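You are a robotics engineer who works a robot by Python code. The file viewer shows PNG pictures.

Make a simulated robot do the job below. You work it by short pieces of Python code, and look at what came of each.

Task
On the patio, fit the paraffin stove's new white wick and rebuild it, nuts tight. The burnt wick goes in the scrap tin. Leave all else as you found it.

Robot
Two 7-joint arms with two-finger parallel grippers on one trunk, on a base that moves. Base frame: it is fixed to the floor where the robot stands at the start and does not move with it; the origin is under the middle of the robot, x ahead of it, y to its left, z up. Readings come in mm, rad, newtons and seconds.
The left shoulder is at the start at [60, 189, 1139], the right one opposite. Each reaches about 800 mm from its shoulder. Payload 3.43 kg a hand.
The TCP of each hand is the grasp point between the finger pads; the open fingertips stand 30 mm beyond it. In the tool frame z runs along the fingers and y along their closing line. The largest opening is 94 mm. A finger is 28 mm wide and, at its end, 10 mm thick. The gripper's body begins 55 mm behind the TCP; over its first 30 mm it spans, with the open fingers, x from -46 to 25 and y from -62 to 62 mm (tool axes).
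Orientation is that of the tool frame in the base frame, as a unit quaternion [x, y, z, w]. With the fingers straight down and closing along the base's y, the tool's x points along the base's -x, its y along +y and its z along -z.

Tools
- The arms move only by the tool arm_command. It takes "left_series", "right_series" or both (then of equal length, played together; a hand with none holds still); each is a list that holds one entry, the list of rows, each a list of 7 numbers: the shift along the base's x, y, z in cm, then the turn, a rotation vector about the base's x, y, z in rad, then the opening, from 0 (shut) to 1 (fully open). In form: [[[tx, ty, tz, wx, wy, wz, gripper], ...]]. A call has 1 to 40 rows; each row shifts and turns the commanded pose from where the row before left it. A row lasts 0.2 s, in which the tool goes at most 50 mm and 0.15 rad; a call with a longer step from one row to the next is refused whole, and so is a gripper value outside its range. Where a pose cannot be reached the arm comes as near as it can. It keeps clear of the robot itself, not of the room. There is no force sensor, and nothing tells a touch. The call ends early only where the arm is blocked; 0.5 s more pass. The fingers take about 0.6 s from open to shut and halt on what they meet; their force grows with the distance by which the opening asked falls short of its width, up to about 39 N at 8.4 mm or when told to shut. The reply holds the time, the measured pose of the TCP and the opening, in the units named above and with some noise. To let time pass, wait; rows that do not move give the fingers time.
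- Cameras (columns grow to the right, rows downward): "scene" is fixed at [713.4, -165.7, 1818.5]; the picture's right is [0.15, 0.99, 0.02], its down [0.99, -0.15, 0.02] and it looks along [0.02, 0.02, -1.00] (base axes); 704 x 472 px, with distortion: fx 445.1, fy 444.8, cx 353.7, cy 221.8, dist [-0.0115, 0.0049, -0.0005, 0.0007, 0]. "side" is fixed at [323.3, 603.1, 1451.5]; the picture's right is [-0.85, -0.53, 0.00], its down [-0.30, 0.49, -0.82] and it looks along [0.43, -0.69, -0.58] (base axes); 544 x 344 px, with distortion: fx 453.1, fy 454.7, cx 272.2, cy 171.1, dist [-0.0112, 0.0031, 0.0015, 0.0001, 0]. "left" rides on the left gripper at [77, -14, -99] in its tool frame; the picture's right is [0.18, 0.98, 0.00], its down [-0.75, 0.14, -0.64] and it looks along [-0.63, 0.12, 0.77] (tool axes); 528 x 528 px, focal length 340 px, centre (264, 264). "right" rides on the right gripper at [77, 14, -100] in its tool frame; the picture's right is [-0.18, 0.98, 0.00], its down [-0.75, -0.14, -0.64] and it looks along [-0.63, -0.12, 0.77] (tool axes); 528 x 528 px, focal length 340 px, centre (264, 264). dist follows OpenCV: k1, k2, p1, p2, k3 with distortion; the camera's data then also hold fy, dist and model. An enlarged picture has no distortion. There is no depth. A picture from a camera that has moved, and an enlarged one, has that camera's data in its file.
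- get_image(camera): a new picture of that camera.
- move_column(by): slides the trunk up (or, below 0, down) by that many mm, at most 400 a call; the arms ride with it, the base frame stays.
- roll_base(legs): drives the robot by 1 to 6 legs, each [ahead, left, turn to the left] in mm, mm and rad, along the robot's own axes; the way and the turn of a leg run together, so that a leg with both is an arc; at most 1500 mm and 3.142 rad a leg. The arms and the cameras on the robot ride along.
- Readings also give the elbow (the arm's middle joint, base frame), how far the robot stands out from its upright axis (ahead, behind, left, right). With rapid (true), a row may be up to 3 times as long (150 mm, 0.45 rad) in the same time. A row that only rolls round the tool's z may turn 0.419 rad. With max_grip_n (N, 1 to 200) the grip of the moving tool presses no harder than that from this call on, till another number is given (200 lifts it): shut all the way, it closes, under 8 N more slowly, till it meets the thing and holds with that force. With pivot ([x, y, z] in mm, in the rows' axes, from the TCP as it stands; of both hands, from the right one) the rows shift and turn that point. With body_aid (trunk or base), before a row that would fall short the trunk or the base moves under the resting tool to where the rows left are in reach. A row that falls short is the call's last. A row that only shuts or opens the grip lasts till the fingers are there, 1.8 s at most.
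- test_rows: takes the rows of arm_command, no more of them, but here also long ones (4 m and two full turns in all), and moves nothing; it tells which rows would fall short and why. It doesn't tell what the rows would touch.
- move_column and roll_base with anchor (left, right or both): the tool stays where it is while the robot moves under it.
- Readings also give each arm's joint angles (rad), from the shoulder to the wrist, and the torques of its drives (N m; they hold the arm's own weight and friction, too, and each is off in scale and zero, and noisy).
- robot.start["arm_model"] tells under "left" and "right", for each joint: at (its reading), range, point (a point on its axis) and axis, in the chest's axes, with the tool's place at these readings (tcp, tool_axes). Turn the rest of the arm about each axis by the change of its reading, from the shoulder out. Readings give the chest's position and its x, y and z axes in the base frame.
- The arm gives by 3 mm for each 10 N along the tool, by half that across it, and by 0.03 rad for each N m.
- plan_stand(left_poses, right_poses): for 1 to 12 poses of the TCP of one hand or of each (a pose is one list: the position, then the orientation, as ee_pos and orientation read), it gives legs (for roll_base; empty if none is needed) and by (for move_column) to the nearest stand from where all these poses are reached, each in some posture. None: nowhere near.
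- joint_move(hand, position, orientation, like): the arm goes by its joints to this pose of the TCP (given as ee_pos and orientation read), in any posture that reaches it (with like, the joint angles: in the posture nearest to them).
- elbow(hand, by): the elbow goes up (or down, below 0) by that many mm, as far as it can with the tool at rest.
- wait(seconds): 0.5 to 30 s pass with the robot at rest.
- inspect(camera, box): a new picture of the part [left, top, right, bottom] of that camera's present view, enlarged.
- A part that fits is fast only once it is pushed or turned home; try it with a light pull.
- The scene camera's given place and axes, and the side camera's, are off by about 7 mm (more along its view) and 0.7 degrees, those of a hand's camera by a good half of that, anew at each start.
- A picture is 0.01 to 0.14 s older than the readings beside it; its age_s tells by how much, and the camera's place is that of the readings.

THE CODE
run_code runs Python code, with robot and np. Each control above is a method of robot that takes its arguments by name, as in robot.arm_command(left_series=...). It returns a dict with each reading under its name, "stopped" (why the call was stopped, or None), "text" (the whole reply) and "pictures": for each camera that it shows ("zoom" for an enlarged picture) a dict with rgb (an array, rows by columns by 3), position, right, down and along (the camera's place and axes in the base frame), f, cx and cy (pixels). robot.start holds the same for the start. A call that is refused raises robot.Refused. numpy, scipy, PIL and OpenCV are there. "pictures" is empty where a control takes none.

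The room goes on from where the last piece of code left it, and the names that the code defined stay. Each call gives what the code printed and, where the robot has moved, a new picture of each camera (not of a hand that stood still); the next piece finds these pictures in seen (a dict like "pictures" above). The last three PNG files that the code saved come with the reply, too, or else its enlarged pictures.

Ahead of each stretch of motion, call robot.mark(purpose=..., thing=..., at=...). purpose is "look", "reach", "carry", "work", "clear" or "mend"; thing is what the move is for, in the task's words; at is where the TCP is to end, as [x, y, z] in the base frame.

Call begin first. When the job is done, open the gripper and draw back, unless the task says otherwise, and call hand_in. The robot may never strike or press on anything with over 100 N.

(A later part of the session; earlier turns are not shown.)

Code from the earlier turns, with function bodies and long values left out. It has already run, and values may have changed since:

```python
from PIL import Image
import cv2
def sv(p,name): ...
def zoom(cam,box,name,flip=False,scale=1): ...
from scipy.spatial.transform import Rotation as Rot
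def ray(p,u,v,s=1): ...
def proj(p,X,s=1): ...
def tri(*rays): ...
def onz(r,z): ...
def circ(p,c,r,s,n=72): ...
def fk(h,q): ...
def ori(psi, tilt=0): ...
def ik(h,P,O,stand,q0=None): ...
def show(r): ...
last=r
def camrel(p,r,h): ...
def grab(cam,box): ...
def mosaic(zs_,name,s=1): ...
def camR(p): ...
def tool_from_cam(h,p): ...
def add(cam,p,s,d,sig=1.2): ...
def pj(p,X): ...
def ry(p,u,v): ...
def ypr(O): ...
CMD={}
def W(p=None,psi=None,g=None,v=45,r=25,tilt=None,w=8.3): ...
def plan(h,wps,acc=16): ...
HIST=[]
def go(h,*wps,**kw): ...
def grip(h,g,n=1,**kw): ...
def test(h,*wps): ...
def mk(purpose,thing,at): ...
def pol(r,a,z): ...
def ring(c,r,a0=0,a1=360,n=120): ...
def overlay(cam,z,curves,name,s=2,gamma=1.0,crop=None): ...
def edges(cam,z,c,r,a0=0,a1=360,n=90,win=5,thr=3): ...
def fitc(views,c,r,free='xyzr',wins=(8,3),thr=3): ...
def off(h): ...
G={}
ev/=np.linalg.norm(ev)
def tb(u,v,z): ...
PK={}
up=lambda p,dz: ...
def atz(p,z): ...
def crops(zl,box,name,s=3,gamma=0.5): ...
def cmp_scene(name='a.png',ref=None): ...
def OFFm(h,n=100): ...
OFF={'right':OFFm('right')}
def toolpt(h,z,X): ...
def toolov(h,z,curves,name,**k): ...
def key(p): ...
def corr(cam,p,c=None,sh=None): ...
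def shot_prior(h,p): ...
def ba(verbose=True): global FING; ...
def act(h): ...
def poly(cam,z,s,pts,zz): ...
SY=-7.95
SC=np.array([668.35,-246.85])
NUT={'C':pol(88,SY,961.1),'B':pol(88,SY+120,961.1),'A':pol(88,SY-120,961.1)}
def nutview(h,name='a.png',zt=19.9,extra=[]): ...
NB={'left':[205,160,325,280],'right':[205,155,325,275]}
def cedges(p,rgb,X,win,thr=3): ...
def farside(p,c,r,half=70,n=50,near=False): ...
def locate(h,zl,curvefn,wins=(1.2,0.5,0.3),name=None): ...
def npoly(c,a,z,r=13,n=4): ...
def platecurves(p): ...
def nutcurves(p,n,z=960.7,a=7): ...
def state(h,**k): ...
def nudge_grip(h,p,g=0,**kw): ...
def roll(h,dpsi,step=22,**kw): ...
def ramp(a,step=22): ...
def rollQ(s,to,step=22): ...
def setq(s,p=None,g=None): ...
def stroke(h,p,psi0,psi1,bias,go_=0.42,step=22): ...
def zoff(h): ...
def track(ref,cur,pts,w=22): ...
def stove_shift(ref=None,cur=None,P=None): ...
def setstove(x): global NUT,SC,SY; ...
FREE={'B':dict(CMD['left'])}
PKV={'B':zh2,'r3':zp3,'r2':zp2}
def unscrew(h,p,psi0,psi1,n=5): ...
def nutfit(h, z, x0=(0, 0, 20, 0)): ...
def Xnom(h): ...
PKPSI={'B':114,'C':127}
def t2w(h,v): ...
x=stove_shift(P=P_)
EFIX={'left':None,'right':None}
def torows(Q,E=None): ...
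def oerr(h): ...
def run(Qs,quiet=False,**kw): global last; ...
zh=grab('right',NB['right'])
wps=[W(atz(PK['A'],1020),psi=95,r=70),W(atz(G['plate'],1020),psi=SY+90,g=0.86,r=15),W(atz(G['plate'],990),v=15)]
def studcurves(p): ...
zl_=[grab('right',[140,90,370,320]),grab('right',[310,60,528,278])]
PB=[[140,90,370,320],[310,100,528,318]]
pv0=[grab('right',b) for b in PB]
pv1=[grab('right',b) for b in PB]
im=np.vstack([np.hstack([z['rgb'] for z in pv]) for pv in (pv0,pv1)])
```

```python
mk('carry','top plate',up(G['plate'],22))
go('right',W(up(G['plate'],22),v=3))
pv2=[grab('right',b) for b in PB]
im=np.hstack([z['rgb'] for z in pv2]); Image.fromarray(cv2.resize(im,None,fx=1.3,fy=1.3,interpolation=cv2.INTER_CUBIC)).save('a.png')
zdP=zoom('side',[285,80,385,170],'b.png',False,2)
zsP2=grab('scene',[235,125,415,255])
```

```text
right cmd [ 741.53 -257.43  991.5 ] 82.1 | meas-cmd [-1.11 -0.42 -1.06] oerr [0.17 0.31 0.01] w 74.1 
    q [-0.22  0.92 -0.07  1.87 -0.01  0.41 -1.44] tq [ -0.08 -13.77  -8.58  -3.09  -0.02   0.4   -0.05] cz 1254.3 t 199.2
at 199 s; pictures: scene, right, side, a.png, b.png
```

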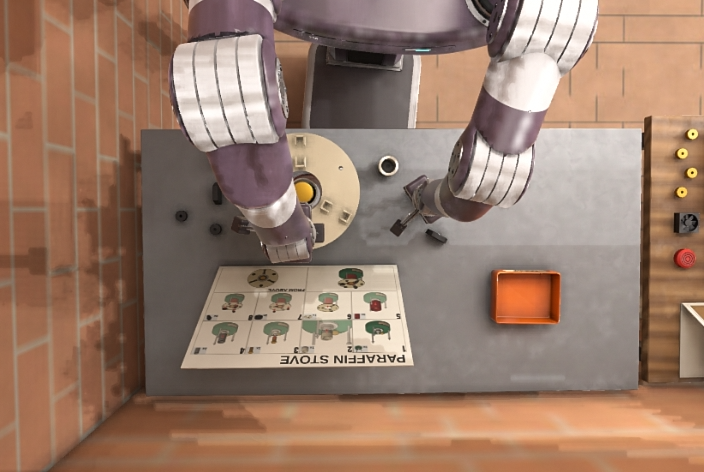

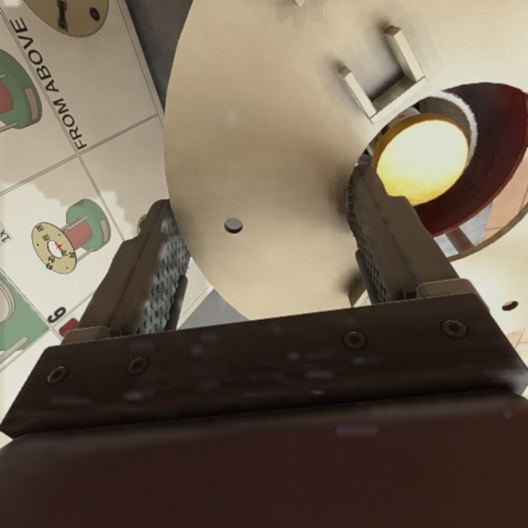

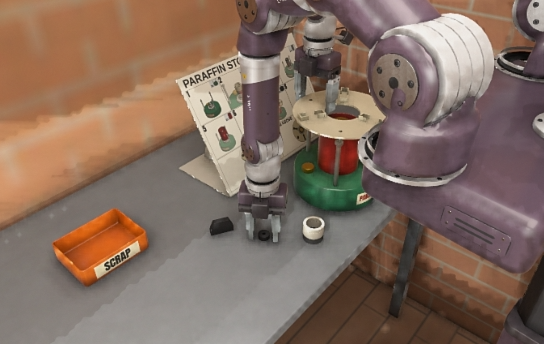

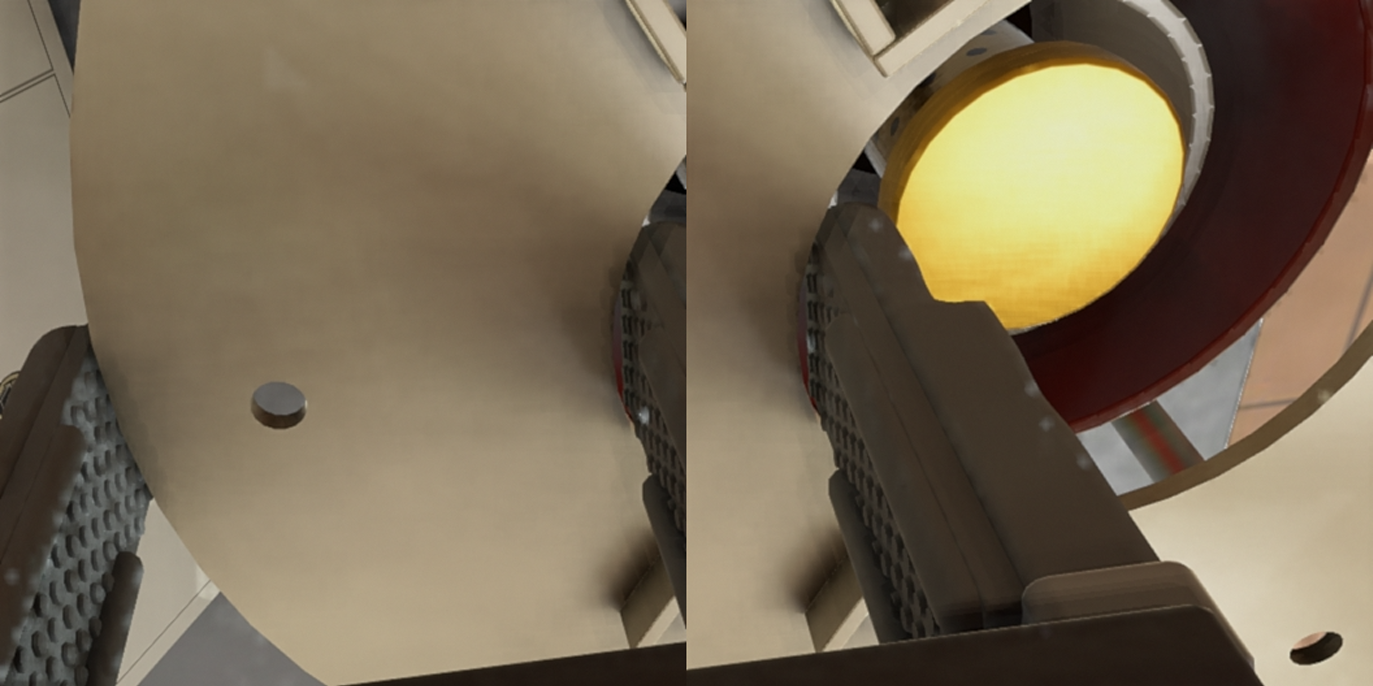

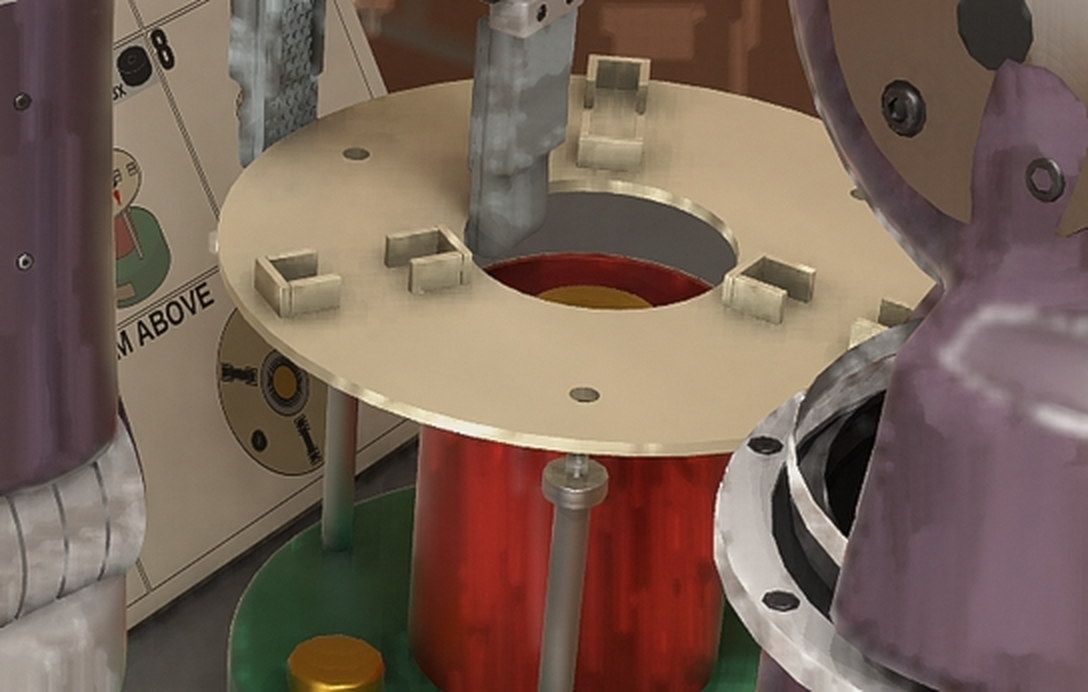

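```python
HOLD=np.r_[G['plate'][:2]-ev*265,1005]
wps=[W(up(G['plate'],36),v=15,r=10),W(HOLD,v=35)]
print(test('right',*wps))
mk('carry','top plate',HOLD)
go('right',*wps)
pv3=[grab('right',b) for b in PB]
zo=zoom('scene',[255,140,355,250],'a.png',False,2)
zo2=zoom('side',[285,105,385,215],'b.png',False,2)
```

```text
every row is in reach
right cmd [ 701.49 -519.39 1005.  ] 82.1 | meas-cmd [ 0.29 -2.14 -1.49] oerr [ 0.11  0.29 -0.04] w 74.1 
    q [ 0.39  0.99 -0.09  1.64 -0.01  0.59 -2.06] tq [ -0.3  -15.8   -9.37  -3.67  -0.15   0.24   0.05] cz 1255.5 t 201.8
at 202 s; pictures: scene, right, side, a.png, b.png
```

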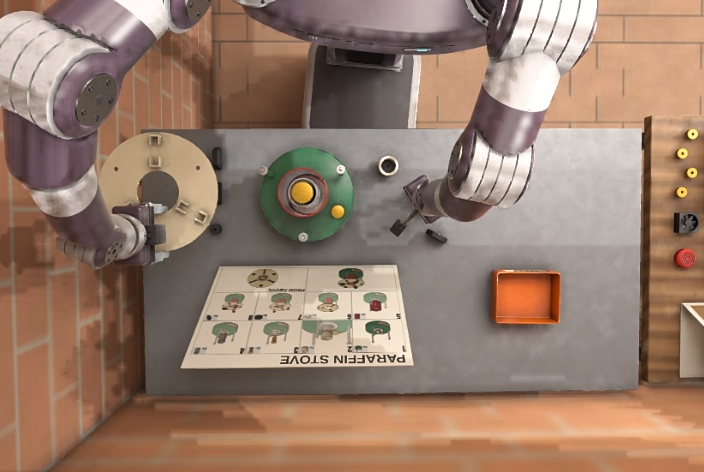

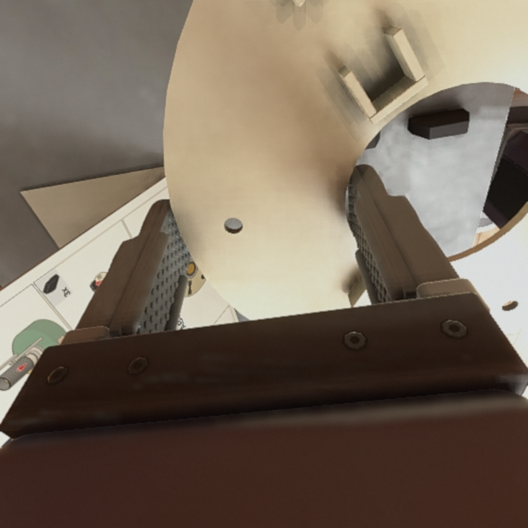

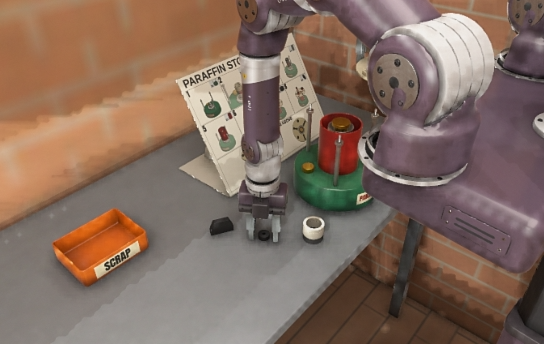

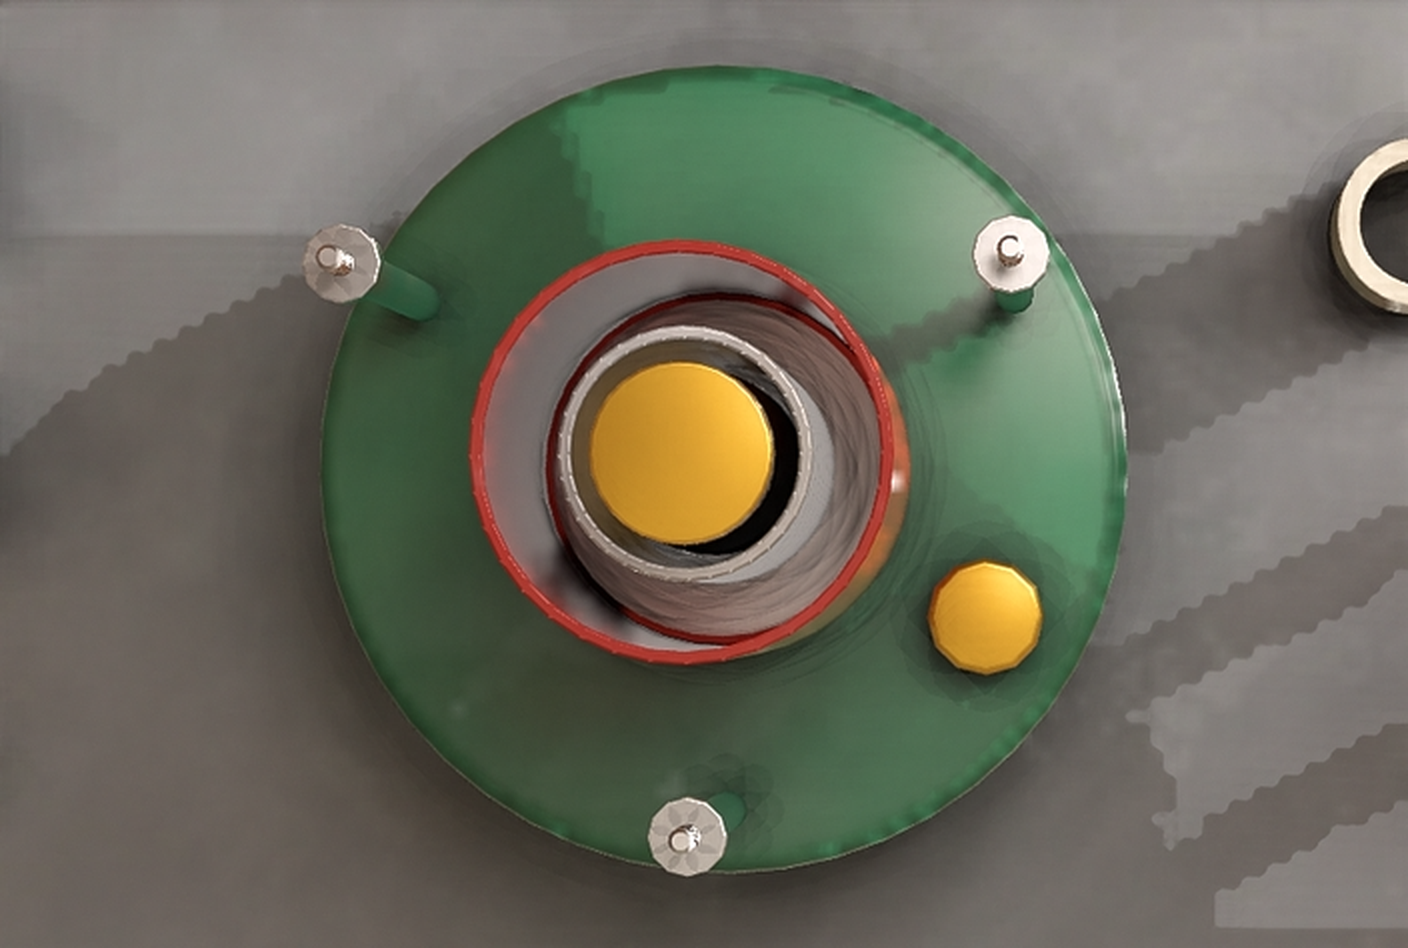

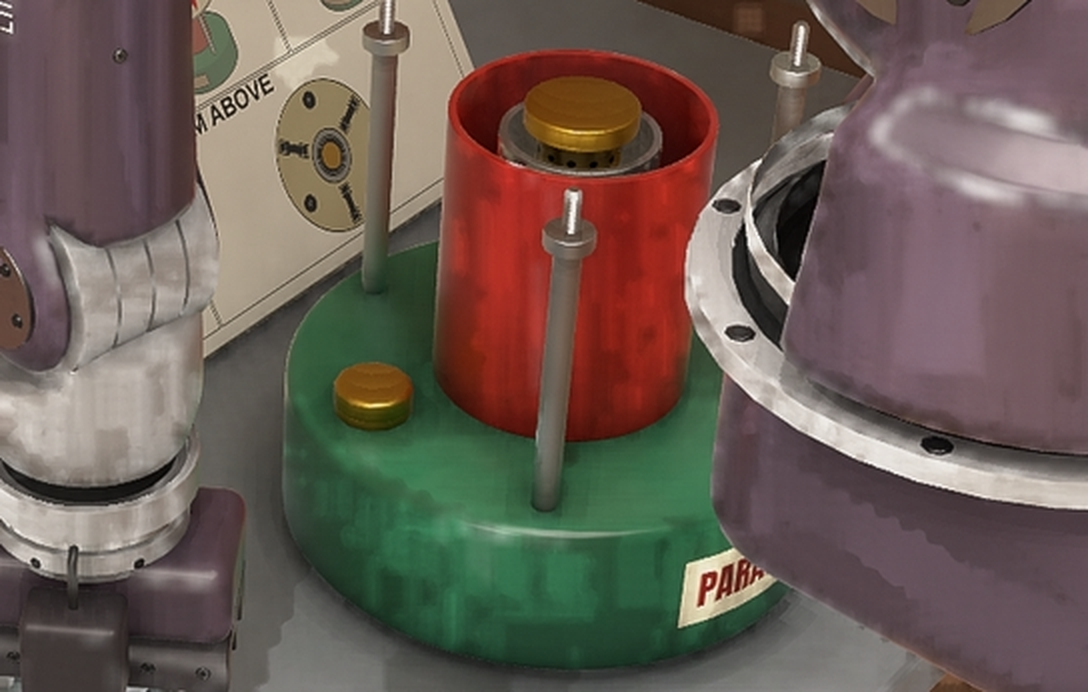

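```python
print('SC',SC,SY)
for n,a,b in [('A',(327,256),(801,25)),('B',(1008,247),(574,192)),('C',(680,841),None)]:
    print(n,onz(ry(corr('scene',zo),a[0]/2,a[1]/2),959.2),NUT[n], tri(ry(corr('scene',zo),a[0]/2,a[1]/2),ry(corr('side',zo2),b[0]/2,b[1]/2)) if b else '')
do=fitc([('scene',zo),('side',zo2,(200,380))],[*SC,941],49.3,wins=(3,1.5))
di=fitc([('scene',zo),('side',zo2,(30,190))],[*SC,941],46.3,wins=(3,1.5))
db=fitc([('side',zo2,(50,180))],[*SC,829],do[3],free='z',wins=(6,2))
sl=fitc([('scene',zo)],[*SC,931.4],29.4,free='xyr',wins=(3,1.5))
cp=fitc([('scene',zo)],[*SC,942.4],21,free='xyr',wins=(3,1.5))
overlay('side',zo2,[ring(do[:3],do[3]),ring(di[:3],di[3]),ring(db[:3],db[3]),ring([*SC,828],104),ring([*SC,760],104)],'a.png',s=2);
```

```text
SC [ 668.1  -248.61] -7.934828581176518
A [ 613.23 -318.75  959.2 ] [ 614.   -318.02  961.1 ] (array([ 613.6 , -318.73,  958.02]), [0.54, 0.54])
B [ 634.49 -167.66  959.2 ] [ 635.04 -167.05  961.1 ] (array([ 634.62, -167.51,  957.38]), [0.33, 0.33])
C [ 755.16 -261.43  959.2 ] [ 755.26 -260.76  961.1 ] 
circle [ 667.67 -248.94  938.6    48.67] n 173 med 0.1
circle [ 667.81 -249.01  938.79   45.68] n 163 med 0.11
circle [ 668.1  -248.61  826.42   48.67] n 82 med 0.23
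circle [ 667.54 -248.97  931.4    29.28] n 83 med 0.14
circle [ 668.33 -248.62  942.4    20.91] n 88 med 0.11
at 202 s; pictures: a.png
```

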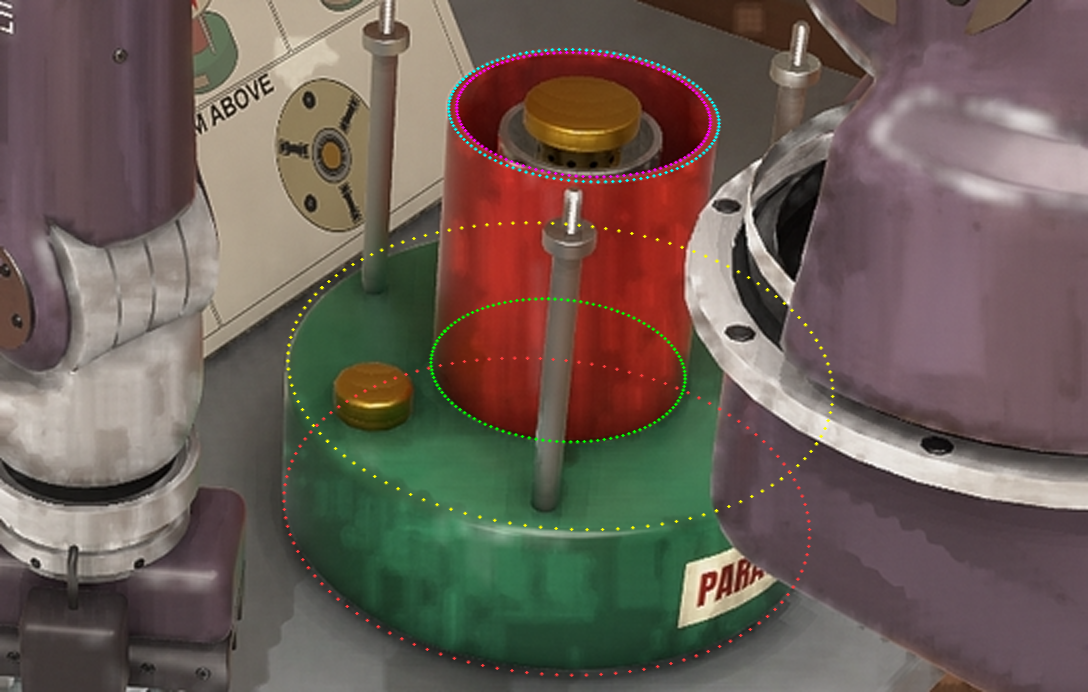

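```python
SC=np.array([667.75,-248.95]); SCo=SC.copy()
NUT={'C':pol(88,SY,960.6),'B':pol(88,SY+120,960.6),'A':pol(88,SY-120,960.6)}
OFF['left']=np.array([-0.5,-0.6,-1.6])
G['drum']=pol(46.0,SY+90,950.5)-OFF['left']
wps=[W(atz(PK['B'],1012),psi=50,r=80),W(atz(G['drum'],1012),psi=SY,g=0.1,r=15),W(atz(G['drum'],980),v=15)]
print(test('left',*wps))
mk('reach','red drum',G['drum'])
go('left',*wps)
ZD,ZS,ZC=938.7,930.9,941.9
def drumcurves(p):
    return [farside(p,[*SC,ZD],48.6,90,60),farside(p,[*SC,ZD],45.6,80,60,near=True),ring([*SC,ZS],29.4,n=60),farside(p,[*SC,ZC],21,60,30)]
zl_=[grab('left',[50,80,320,350])]
locate('left',zl_,drumcurves,name='a.png')
print(act('left')-pol(46,SY+90,978.5))
```

```text
every row is in reach
left cmd [ 674.6  -202.79  980.  ] -7.9 | meas-cmd [-0.78 -0.2  -2.33] oerr [ 0.1   0.2  -0.35] w 8.6 
    q [-0.66  0.65  0.53  1.5   0.01  0.46  0.76] tq [ -0.18 -15.4   -8.26  -2.49   0.15  -0.05   0.11] cz 1257.3 t 206.1
shot [-0.57  0.35  0.33  0.04 -0.58  0.76] n 169 med mm 0.1 tcp [ 673.68 -203.17  977.41]
[-0.42  0.23 -1.09]
at 206 s; pictures: scene, left, side, a.png
```

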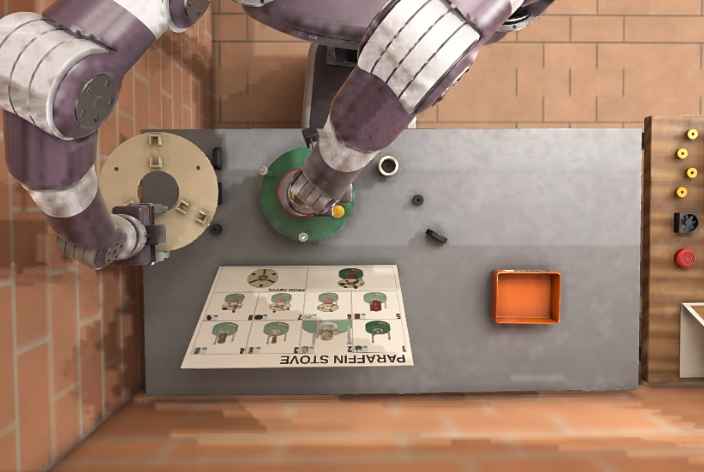

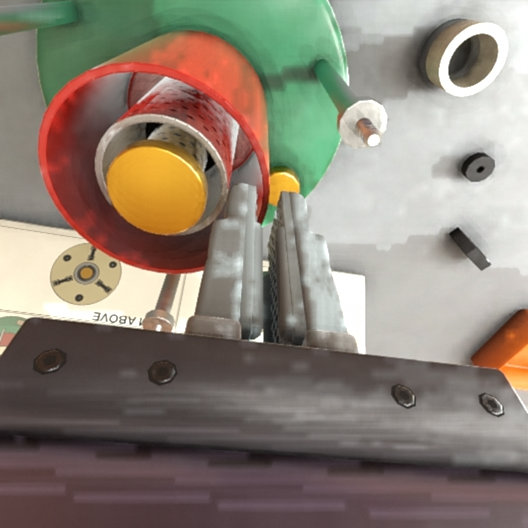

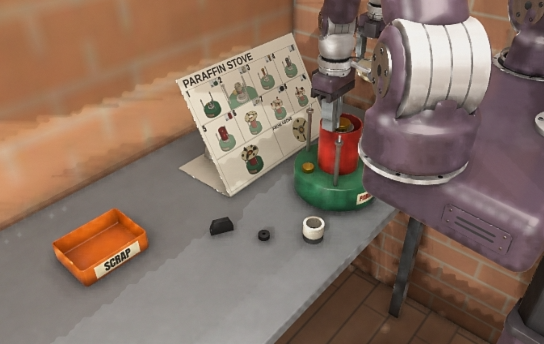

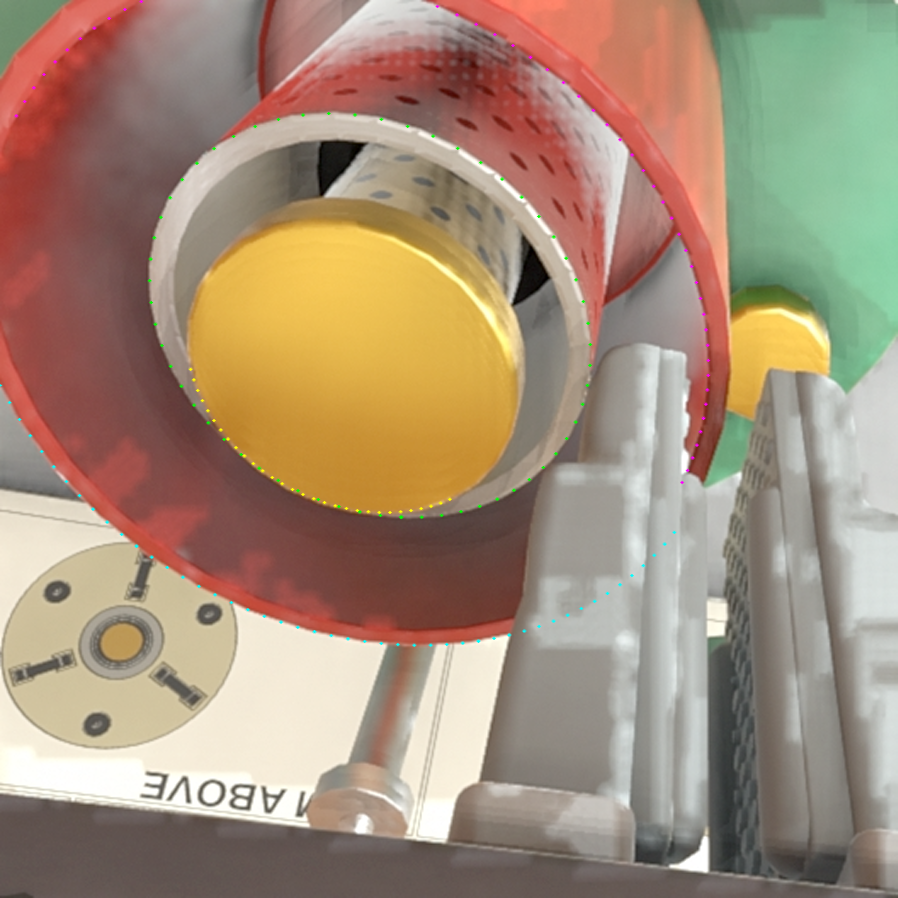

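```python
zwk=grab('left',[400,0,528,128])
G['drum']=CMD['left']['p']+[0.4,-0.2,950.5-977.4]
go('left',W(G['drum'],g=0.102,v=7))
DB=[20,90,300,370]
dv0=grab('left',DB)
grip('left',0)
dv1=grab('left',DB)
mk('carry','red drum',up(G['drum'],18))
go('left',W(up(G['drum'],18),v=3))
dv2=grab('left',DB)
mosaic([dv0,dv1,dv2],'a.png',1.2)
zo2=zoom('side',[285,105,385,215],'b.png',False,1.6)
```

```text
left cmd [ 675.   -202.99  953.1 ] -7.9 | meas-cmd [-0.07 -0.41 -1.39] oerr [ 0.12  0.3  -0.39] w 8.6 
    q [-0.66  0.72  0.54  1.45  0.01  0.42  0.76] tq [ -0.15 -15.    -7.74  -2.64   0.13  -0.08   0.05] cz 1257.3 t 207.5
left cmd [ 675.   -202.99  953.1 ] -7.9 | meas-cmd [-1.18 -0.99 -1.23] oerr [ 0.09 -0.02 -0.24] w 4.5 
    q [-0.66  0.72  0.55  1.45  0.    0.42  0.77] tq [ -0.04 -14.78  -7.71  -2.61   0.11  -0.05   0.2 ] cz 1257.3 t 208.4
left cmd [ 675.   -202.99  971.1 ] -7.9 | meas-cmd [-0.32 -1.01 -2.31] oerr [-0.08  0.04 -0.36] w 4.5 
    q [-0.66  0.68  0.53  1.48  0.    0.45  0.77] tq [  0.04 -15.34  -8.85  -3.3    0.18   0.05   0.04] cz 1257.3 t 210.1
at 210 s; pictures: scene, left, side, a.png, b.png
```

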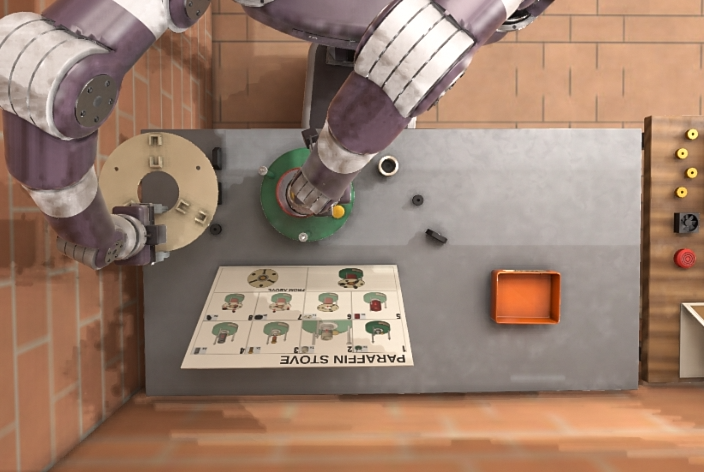

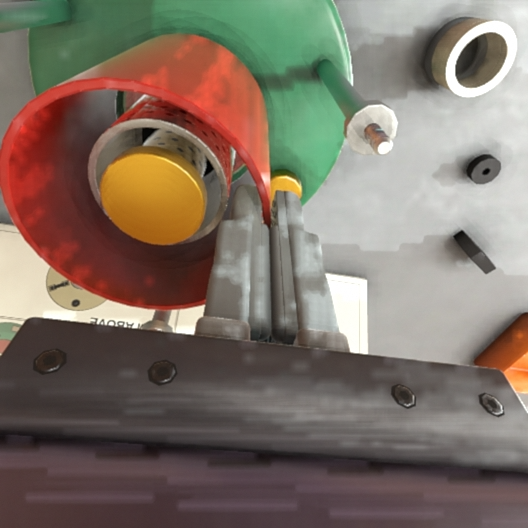

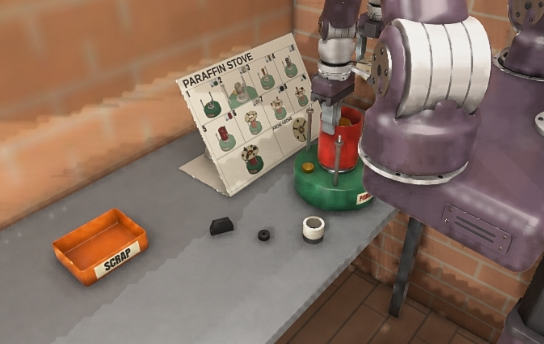

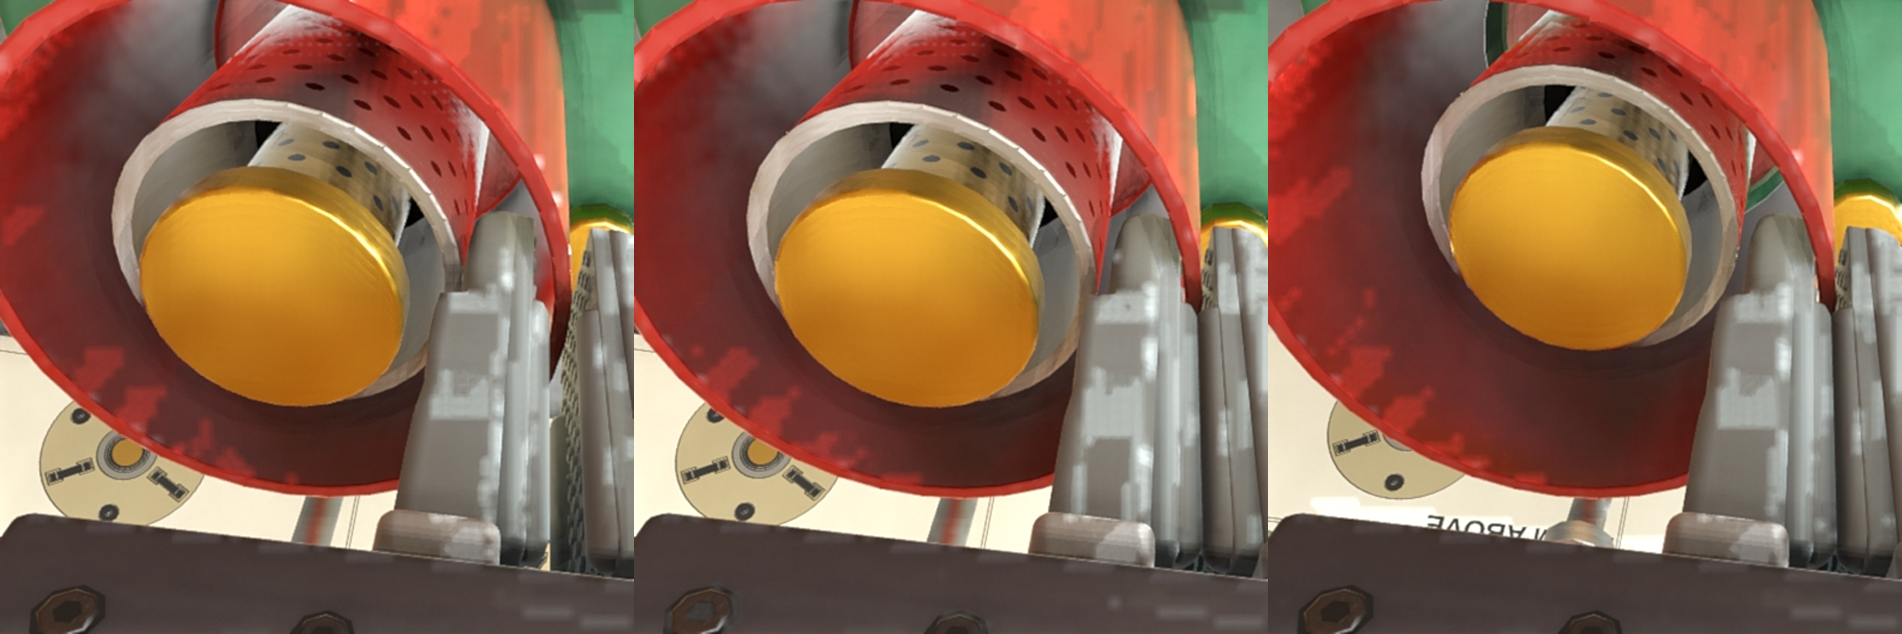

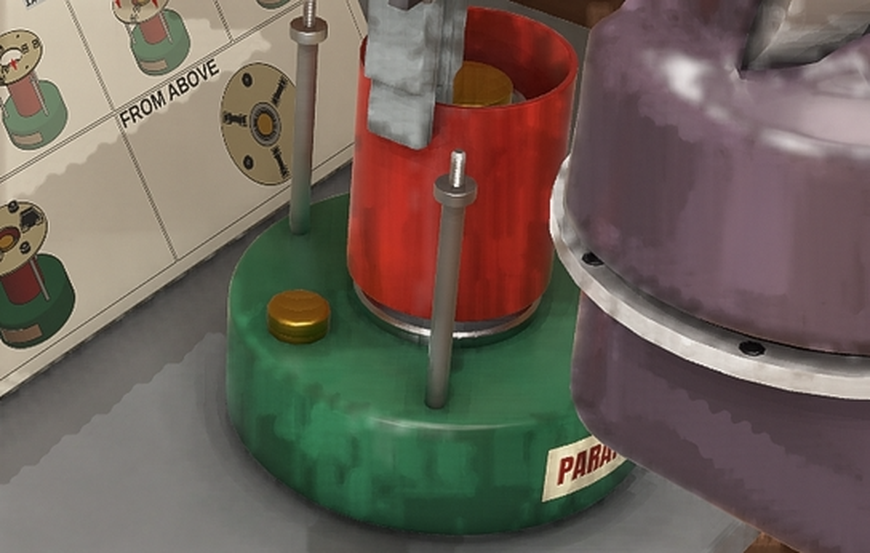

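```python
PK['drum']=tb(190,1046,G['drum'][2]-66.5)
wps=[W(up(G['drum'],28),v=6,r=0),W(up(G['drum'],165),v=30,r=20),W(atz(PK['drum'],G['drum'][2]+150),r=110),W(up(PK['drum'],15),r=0),W(PK['drum'],v=5)]
print(test('left',*wps))
mk('carry','red drum',PK['drum'])
go('left',*wps)
dv3=grab('left',DB)
zo=zoom('scene',[255,140,355,250],'a.png',False,1.5)
zo2=zoom('side',[285,105,385,215],'b.png',False,2)
```

```text
every row is in reach
left cmd [798.66 385.98 886.6 ] -7.9 | meas-cmd [-1.28 -0.24 -1.27] oerr [-0.07  0.12 -0.36] w 4.5 
    q [ 0.86  1.05  0.45  1.13  0.    0.5  -0.75] tq [ -0.2  -18.59  -8.47  -3.45   0.12   0.08   0.14] cz 1256.8 t 216.6
at 217 s; pictures: scene, left, side, a.png, b.png
```

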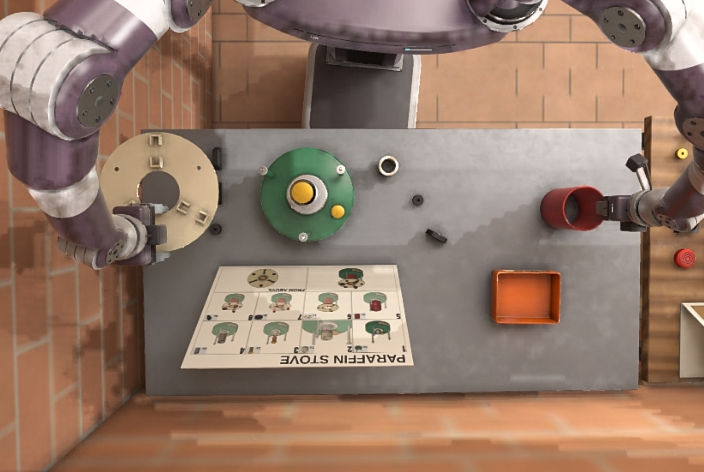

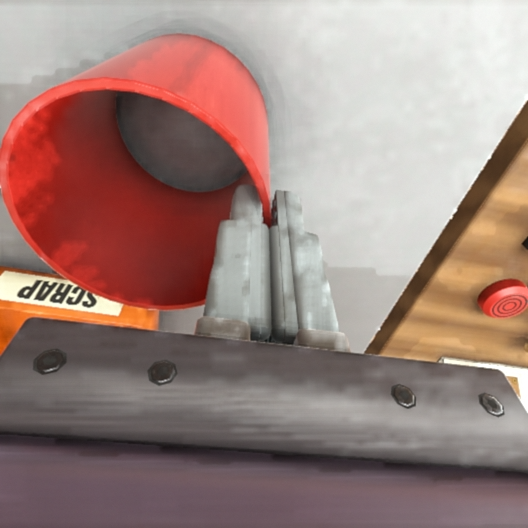

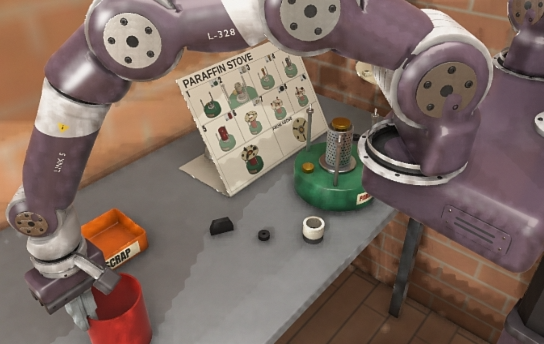

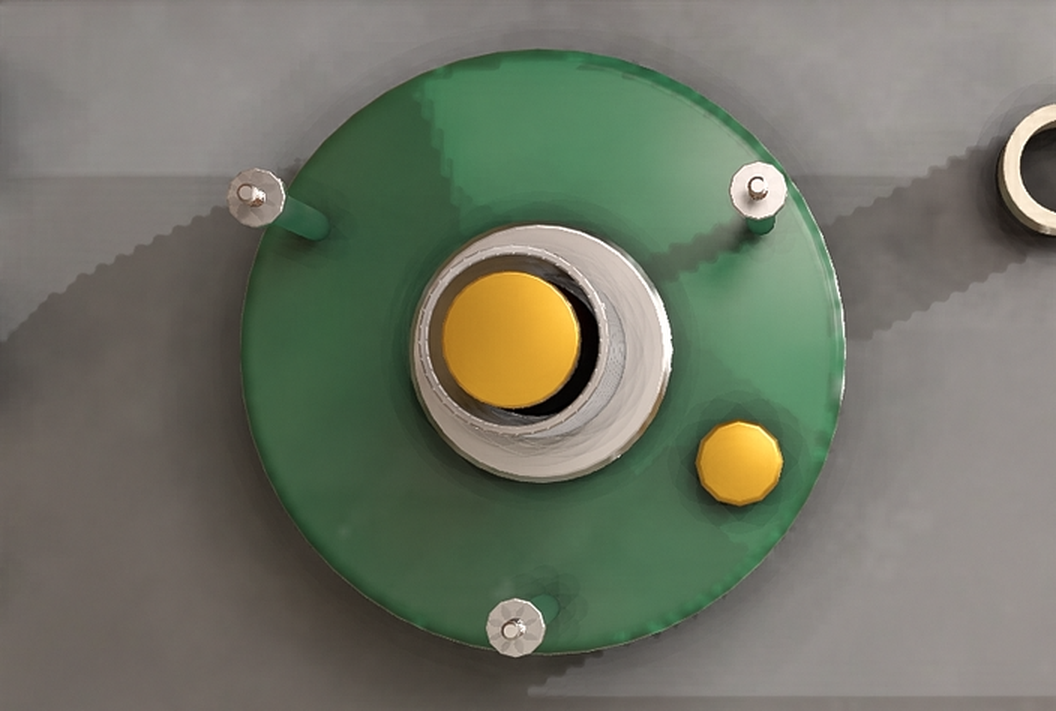

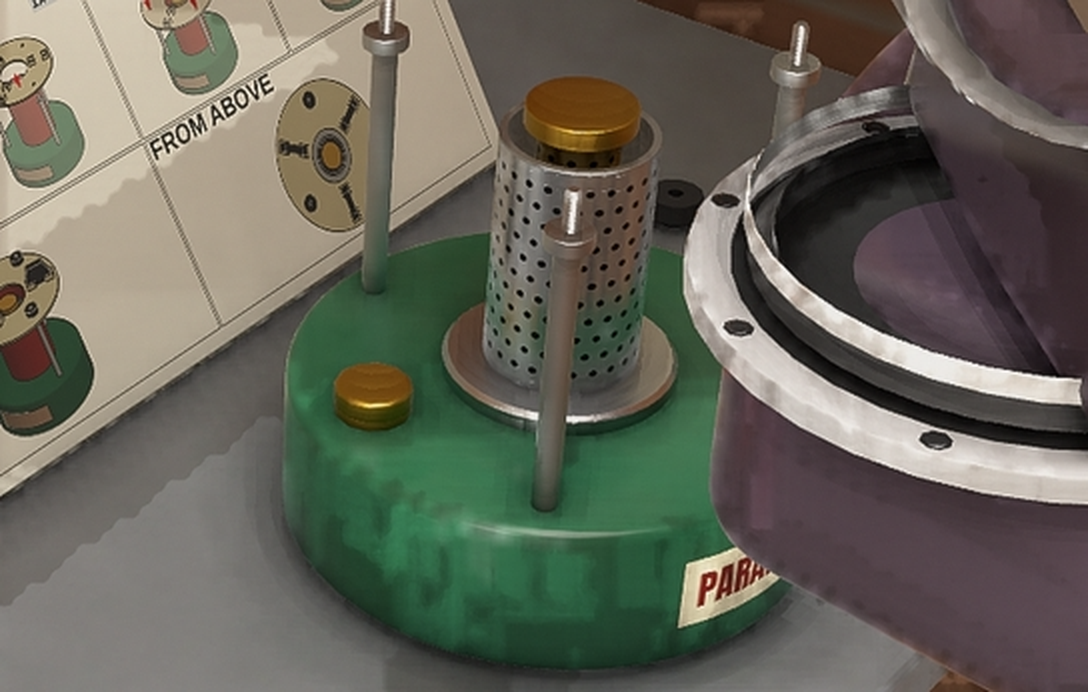

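```python
REF={'sleeve_side':zo2,'sleeve_top':zo}
dk=fitc([('side',zo2,(130,230)),('side',zo2,(0,60)),('scene',zo)],[*SC,833],45,free='zr',wins=(4,1.5))
sb=fitc([('side',zo2,(50,180))],[*SC,833],29.4,free='z',wins=(5,2),thr=1)
overlay('side',zo2,[ring(dk[:3],dk[3]),ring(sb[:3],sb[3]),ring([*SC,826.3],45)],'b.png',s=3,crop=(600,380,1100,720))
mk('clear','red drum',up(PK['drum'],40))
grip('left',0.14)
dv4=grab('left',DB); PKV['drum']=dv4
mosaic([dv2,dv3,dv4],'a.png',1.0)
G['sleeve']=np.r_[SC,ZS-20+30]-OFF['left']
wps=[W(up(PK['drum'],35),v=20,r=0),W(atz(PK['drum'],1012),g=0.4,r=70),W(atz(G['sleeve'],1012),g=0.8,r=20),W(atz(G['sleeve'],975),v=15)]
mk('reach','perforated sleeve',G['sleeve'])
go('left',*wps)
def slcurves(p):
    return [farside(p,[*SC,ZS],29.4,100,50),farside(p,[*SC,ZS],26.4,60,40,near=True),farside(p,[*SC,ZC],21,70,40),farside(p,[*SC,sb[2]],45,40,30,near=True)]
SB=[150,80,380,310]
zl_=[grab('left',SB)]
locate('left',zl_,slcurves,name='c.png')
print(act('left')-np.r_[SC,973.4])
```

```text
circle [ 667.75 -248.95  832.47   45.16] n 246 med 0.19
circle [ 667.75 -248.95  832.58   29.4 ] n 56 med 0.48
left cmd [798.66 385.98 886.6 ] -7.9 | meas-cmd [-1.23 -0.26 -1.61] oerr [-0.08  0.15 -0.36] w 13.3 
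    q [ 0.86  1.05  0.45  1.13 -0.    0.51 -0.75] tq [ -0.22 -17.26  -8.25  -3.09   0.16   0.09   0.04] cz 1256.8 t 217.2
left cmd [ 668.25 -248.35  975.  ] -7.9 | meas-cmd [-1.39 -0.22 -1.51] oerr [-0.22  0.09 -0.35] w 74.7 
    q [-0.74  0.75  0.49  1.35 -0.    0.56  0.85] tq [  0.08 -16.43  -8.4   -3.12   0.1    0.01   0.05] cz 1257.2 t 222.7
shot [ 0.16  0.59  0.37 -0.75 -0.26 -0.06] n 130 med mm 0.05 tcp [ 666.37 -249.3   973.12]
[-1.38 -0.35 -0.28]
at 223 s; pictures: scene, left, side, b.png, a.png, c.png
```

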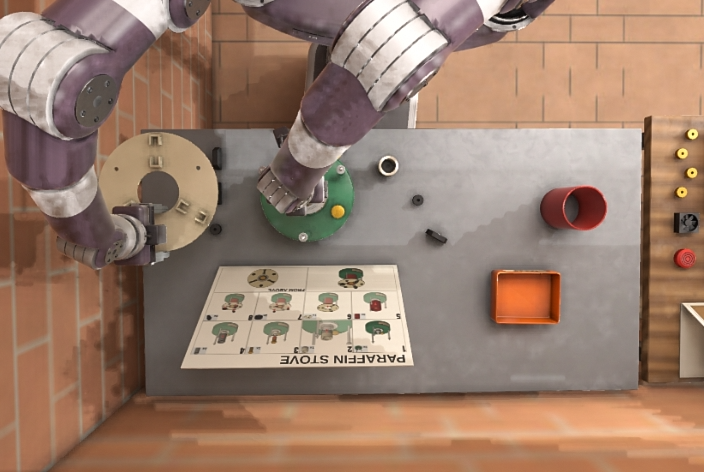

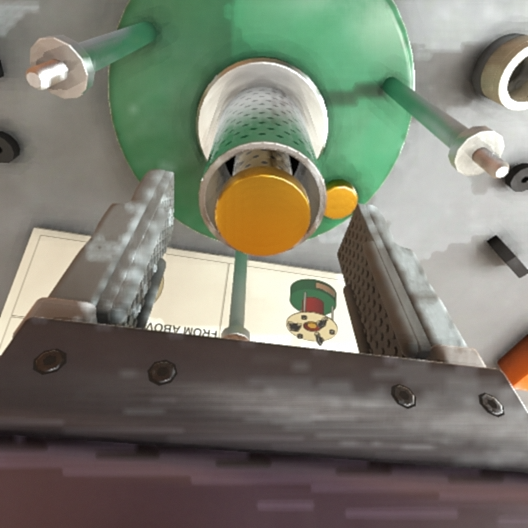

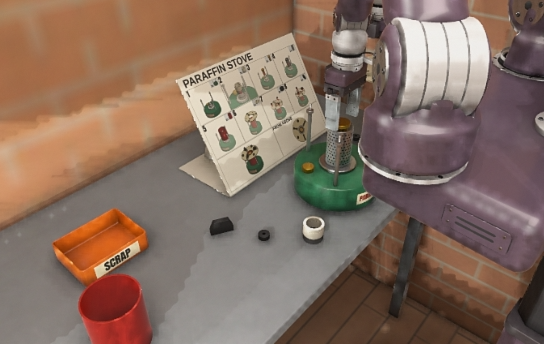

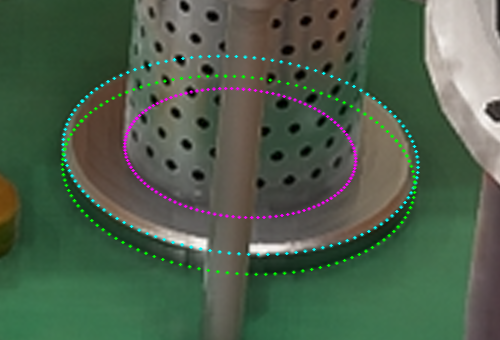

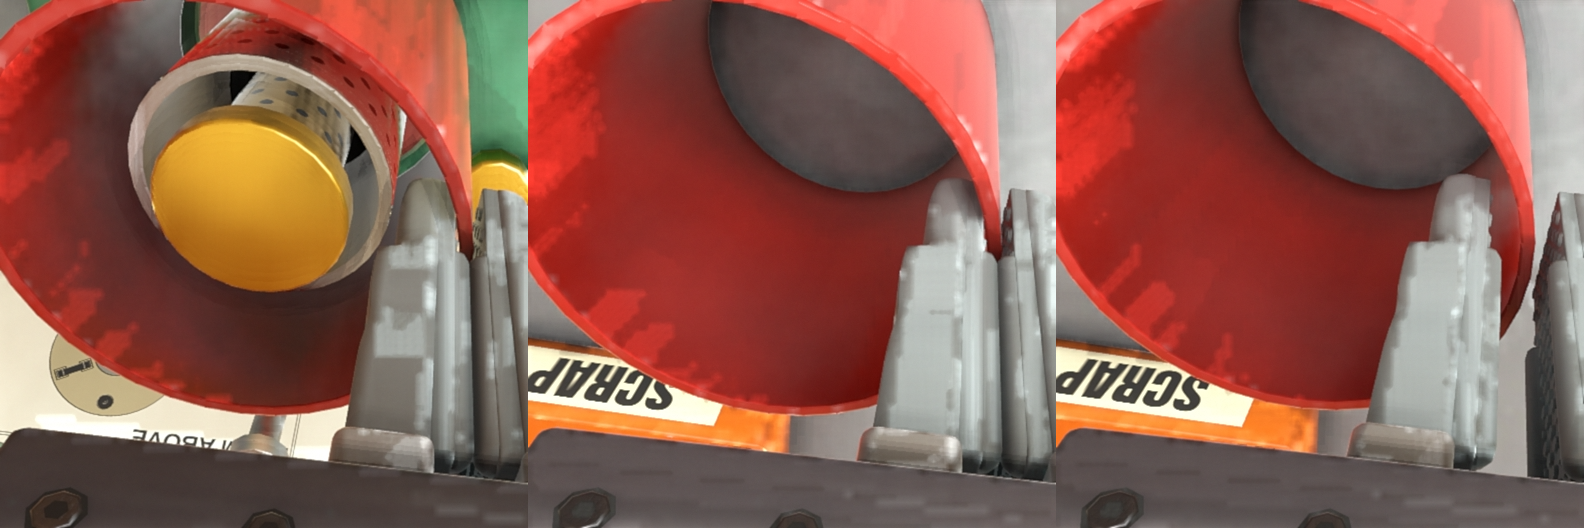

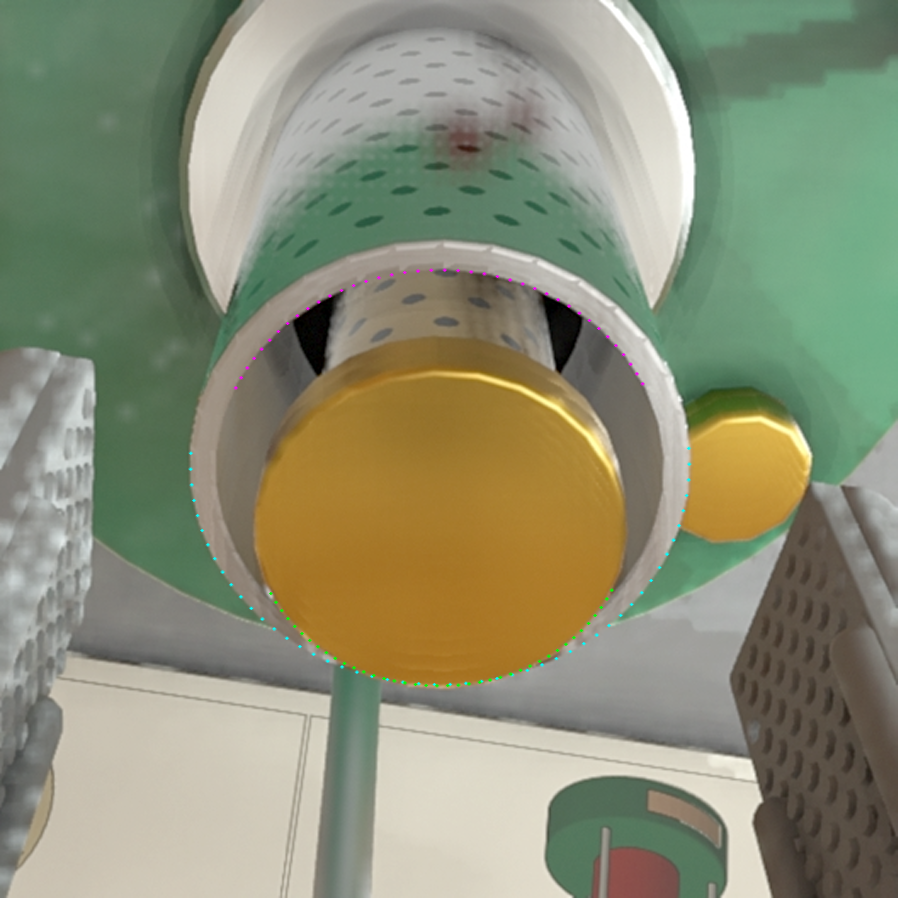

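```python
G['sleeve']=CMD['left']['p']+[1.35,0.35,938-973.1]
go('left',W(G['sleeve'],g=0.76,v=12))
SB=[130,90,400,360]
sv0=grab('left',SB)
grip('left',0)
sv1=grab('left',SB)
mk('carry','perforated sleeve',up(G['sleeve'],25))
go('left',W(up(G['sleeve'],25),v=3.5))
sv2=grab('left',SB)
mosaic([sv0,sv1,sv2],'a.png',1.1)
zo2=zoom('side',[285,105,385,215],'b.png',False,1.6)
```

```text
left cmd [ 669.6 -248.   939.9] -7.9 | meas-cmd [-1.32 -1.15 -1.13] oerr [-0.16  0.16 -0.32] w 71.7 
    q [-0.73  0.84  0.5   1.29 -0.    0.51  0.85] tq [ -0.45 -16.02  -8.01  -2.96   0.05  -0.03   0.1 ] cz 1257.2 t 224.0
left cmd [ 669.6 -248.   939.9] -7.9 | meas-cmd [-1.28 -0.35 -1.31] oerr [ 0.04  0.23 -0.32] w 57.9 
    q [-0.73  0.84  0.5   1.29  0.01  0.5   0.84] tq [ -0.63 -15.83  -8.58  -2.62   0.01   0.04   0.14] cz 1257.2 t 224.9
left cmd [ 669.6 -248.   964.9] -7.9 | meas-cmd [-0.62 -0.59 -0.46] oerr [ 0.13  0.22 -0.29] w 57.9 
    q [-0.73  0.77  0.5   1.33  0.01  0.54  0.83] tq [  0.41 -16.3   -8.57  -3.85   0.11   0.1    0.04] cz 1257.2 t 226.9
at 227 s; pictures: scene, left, side, a.png, b.png
```

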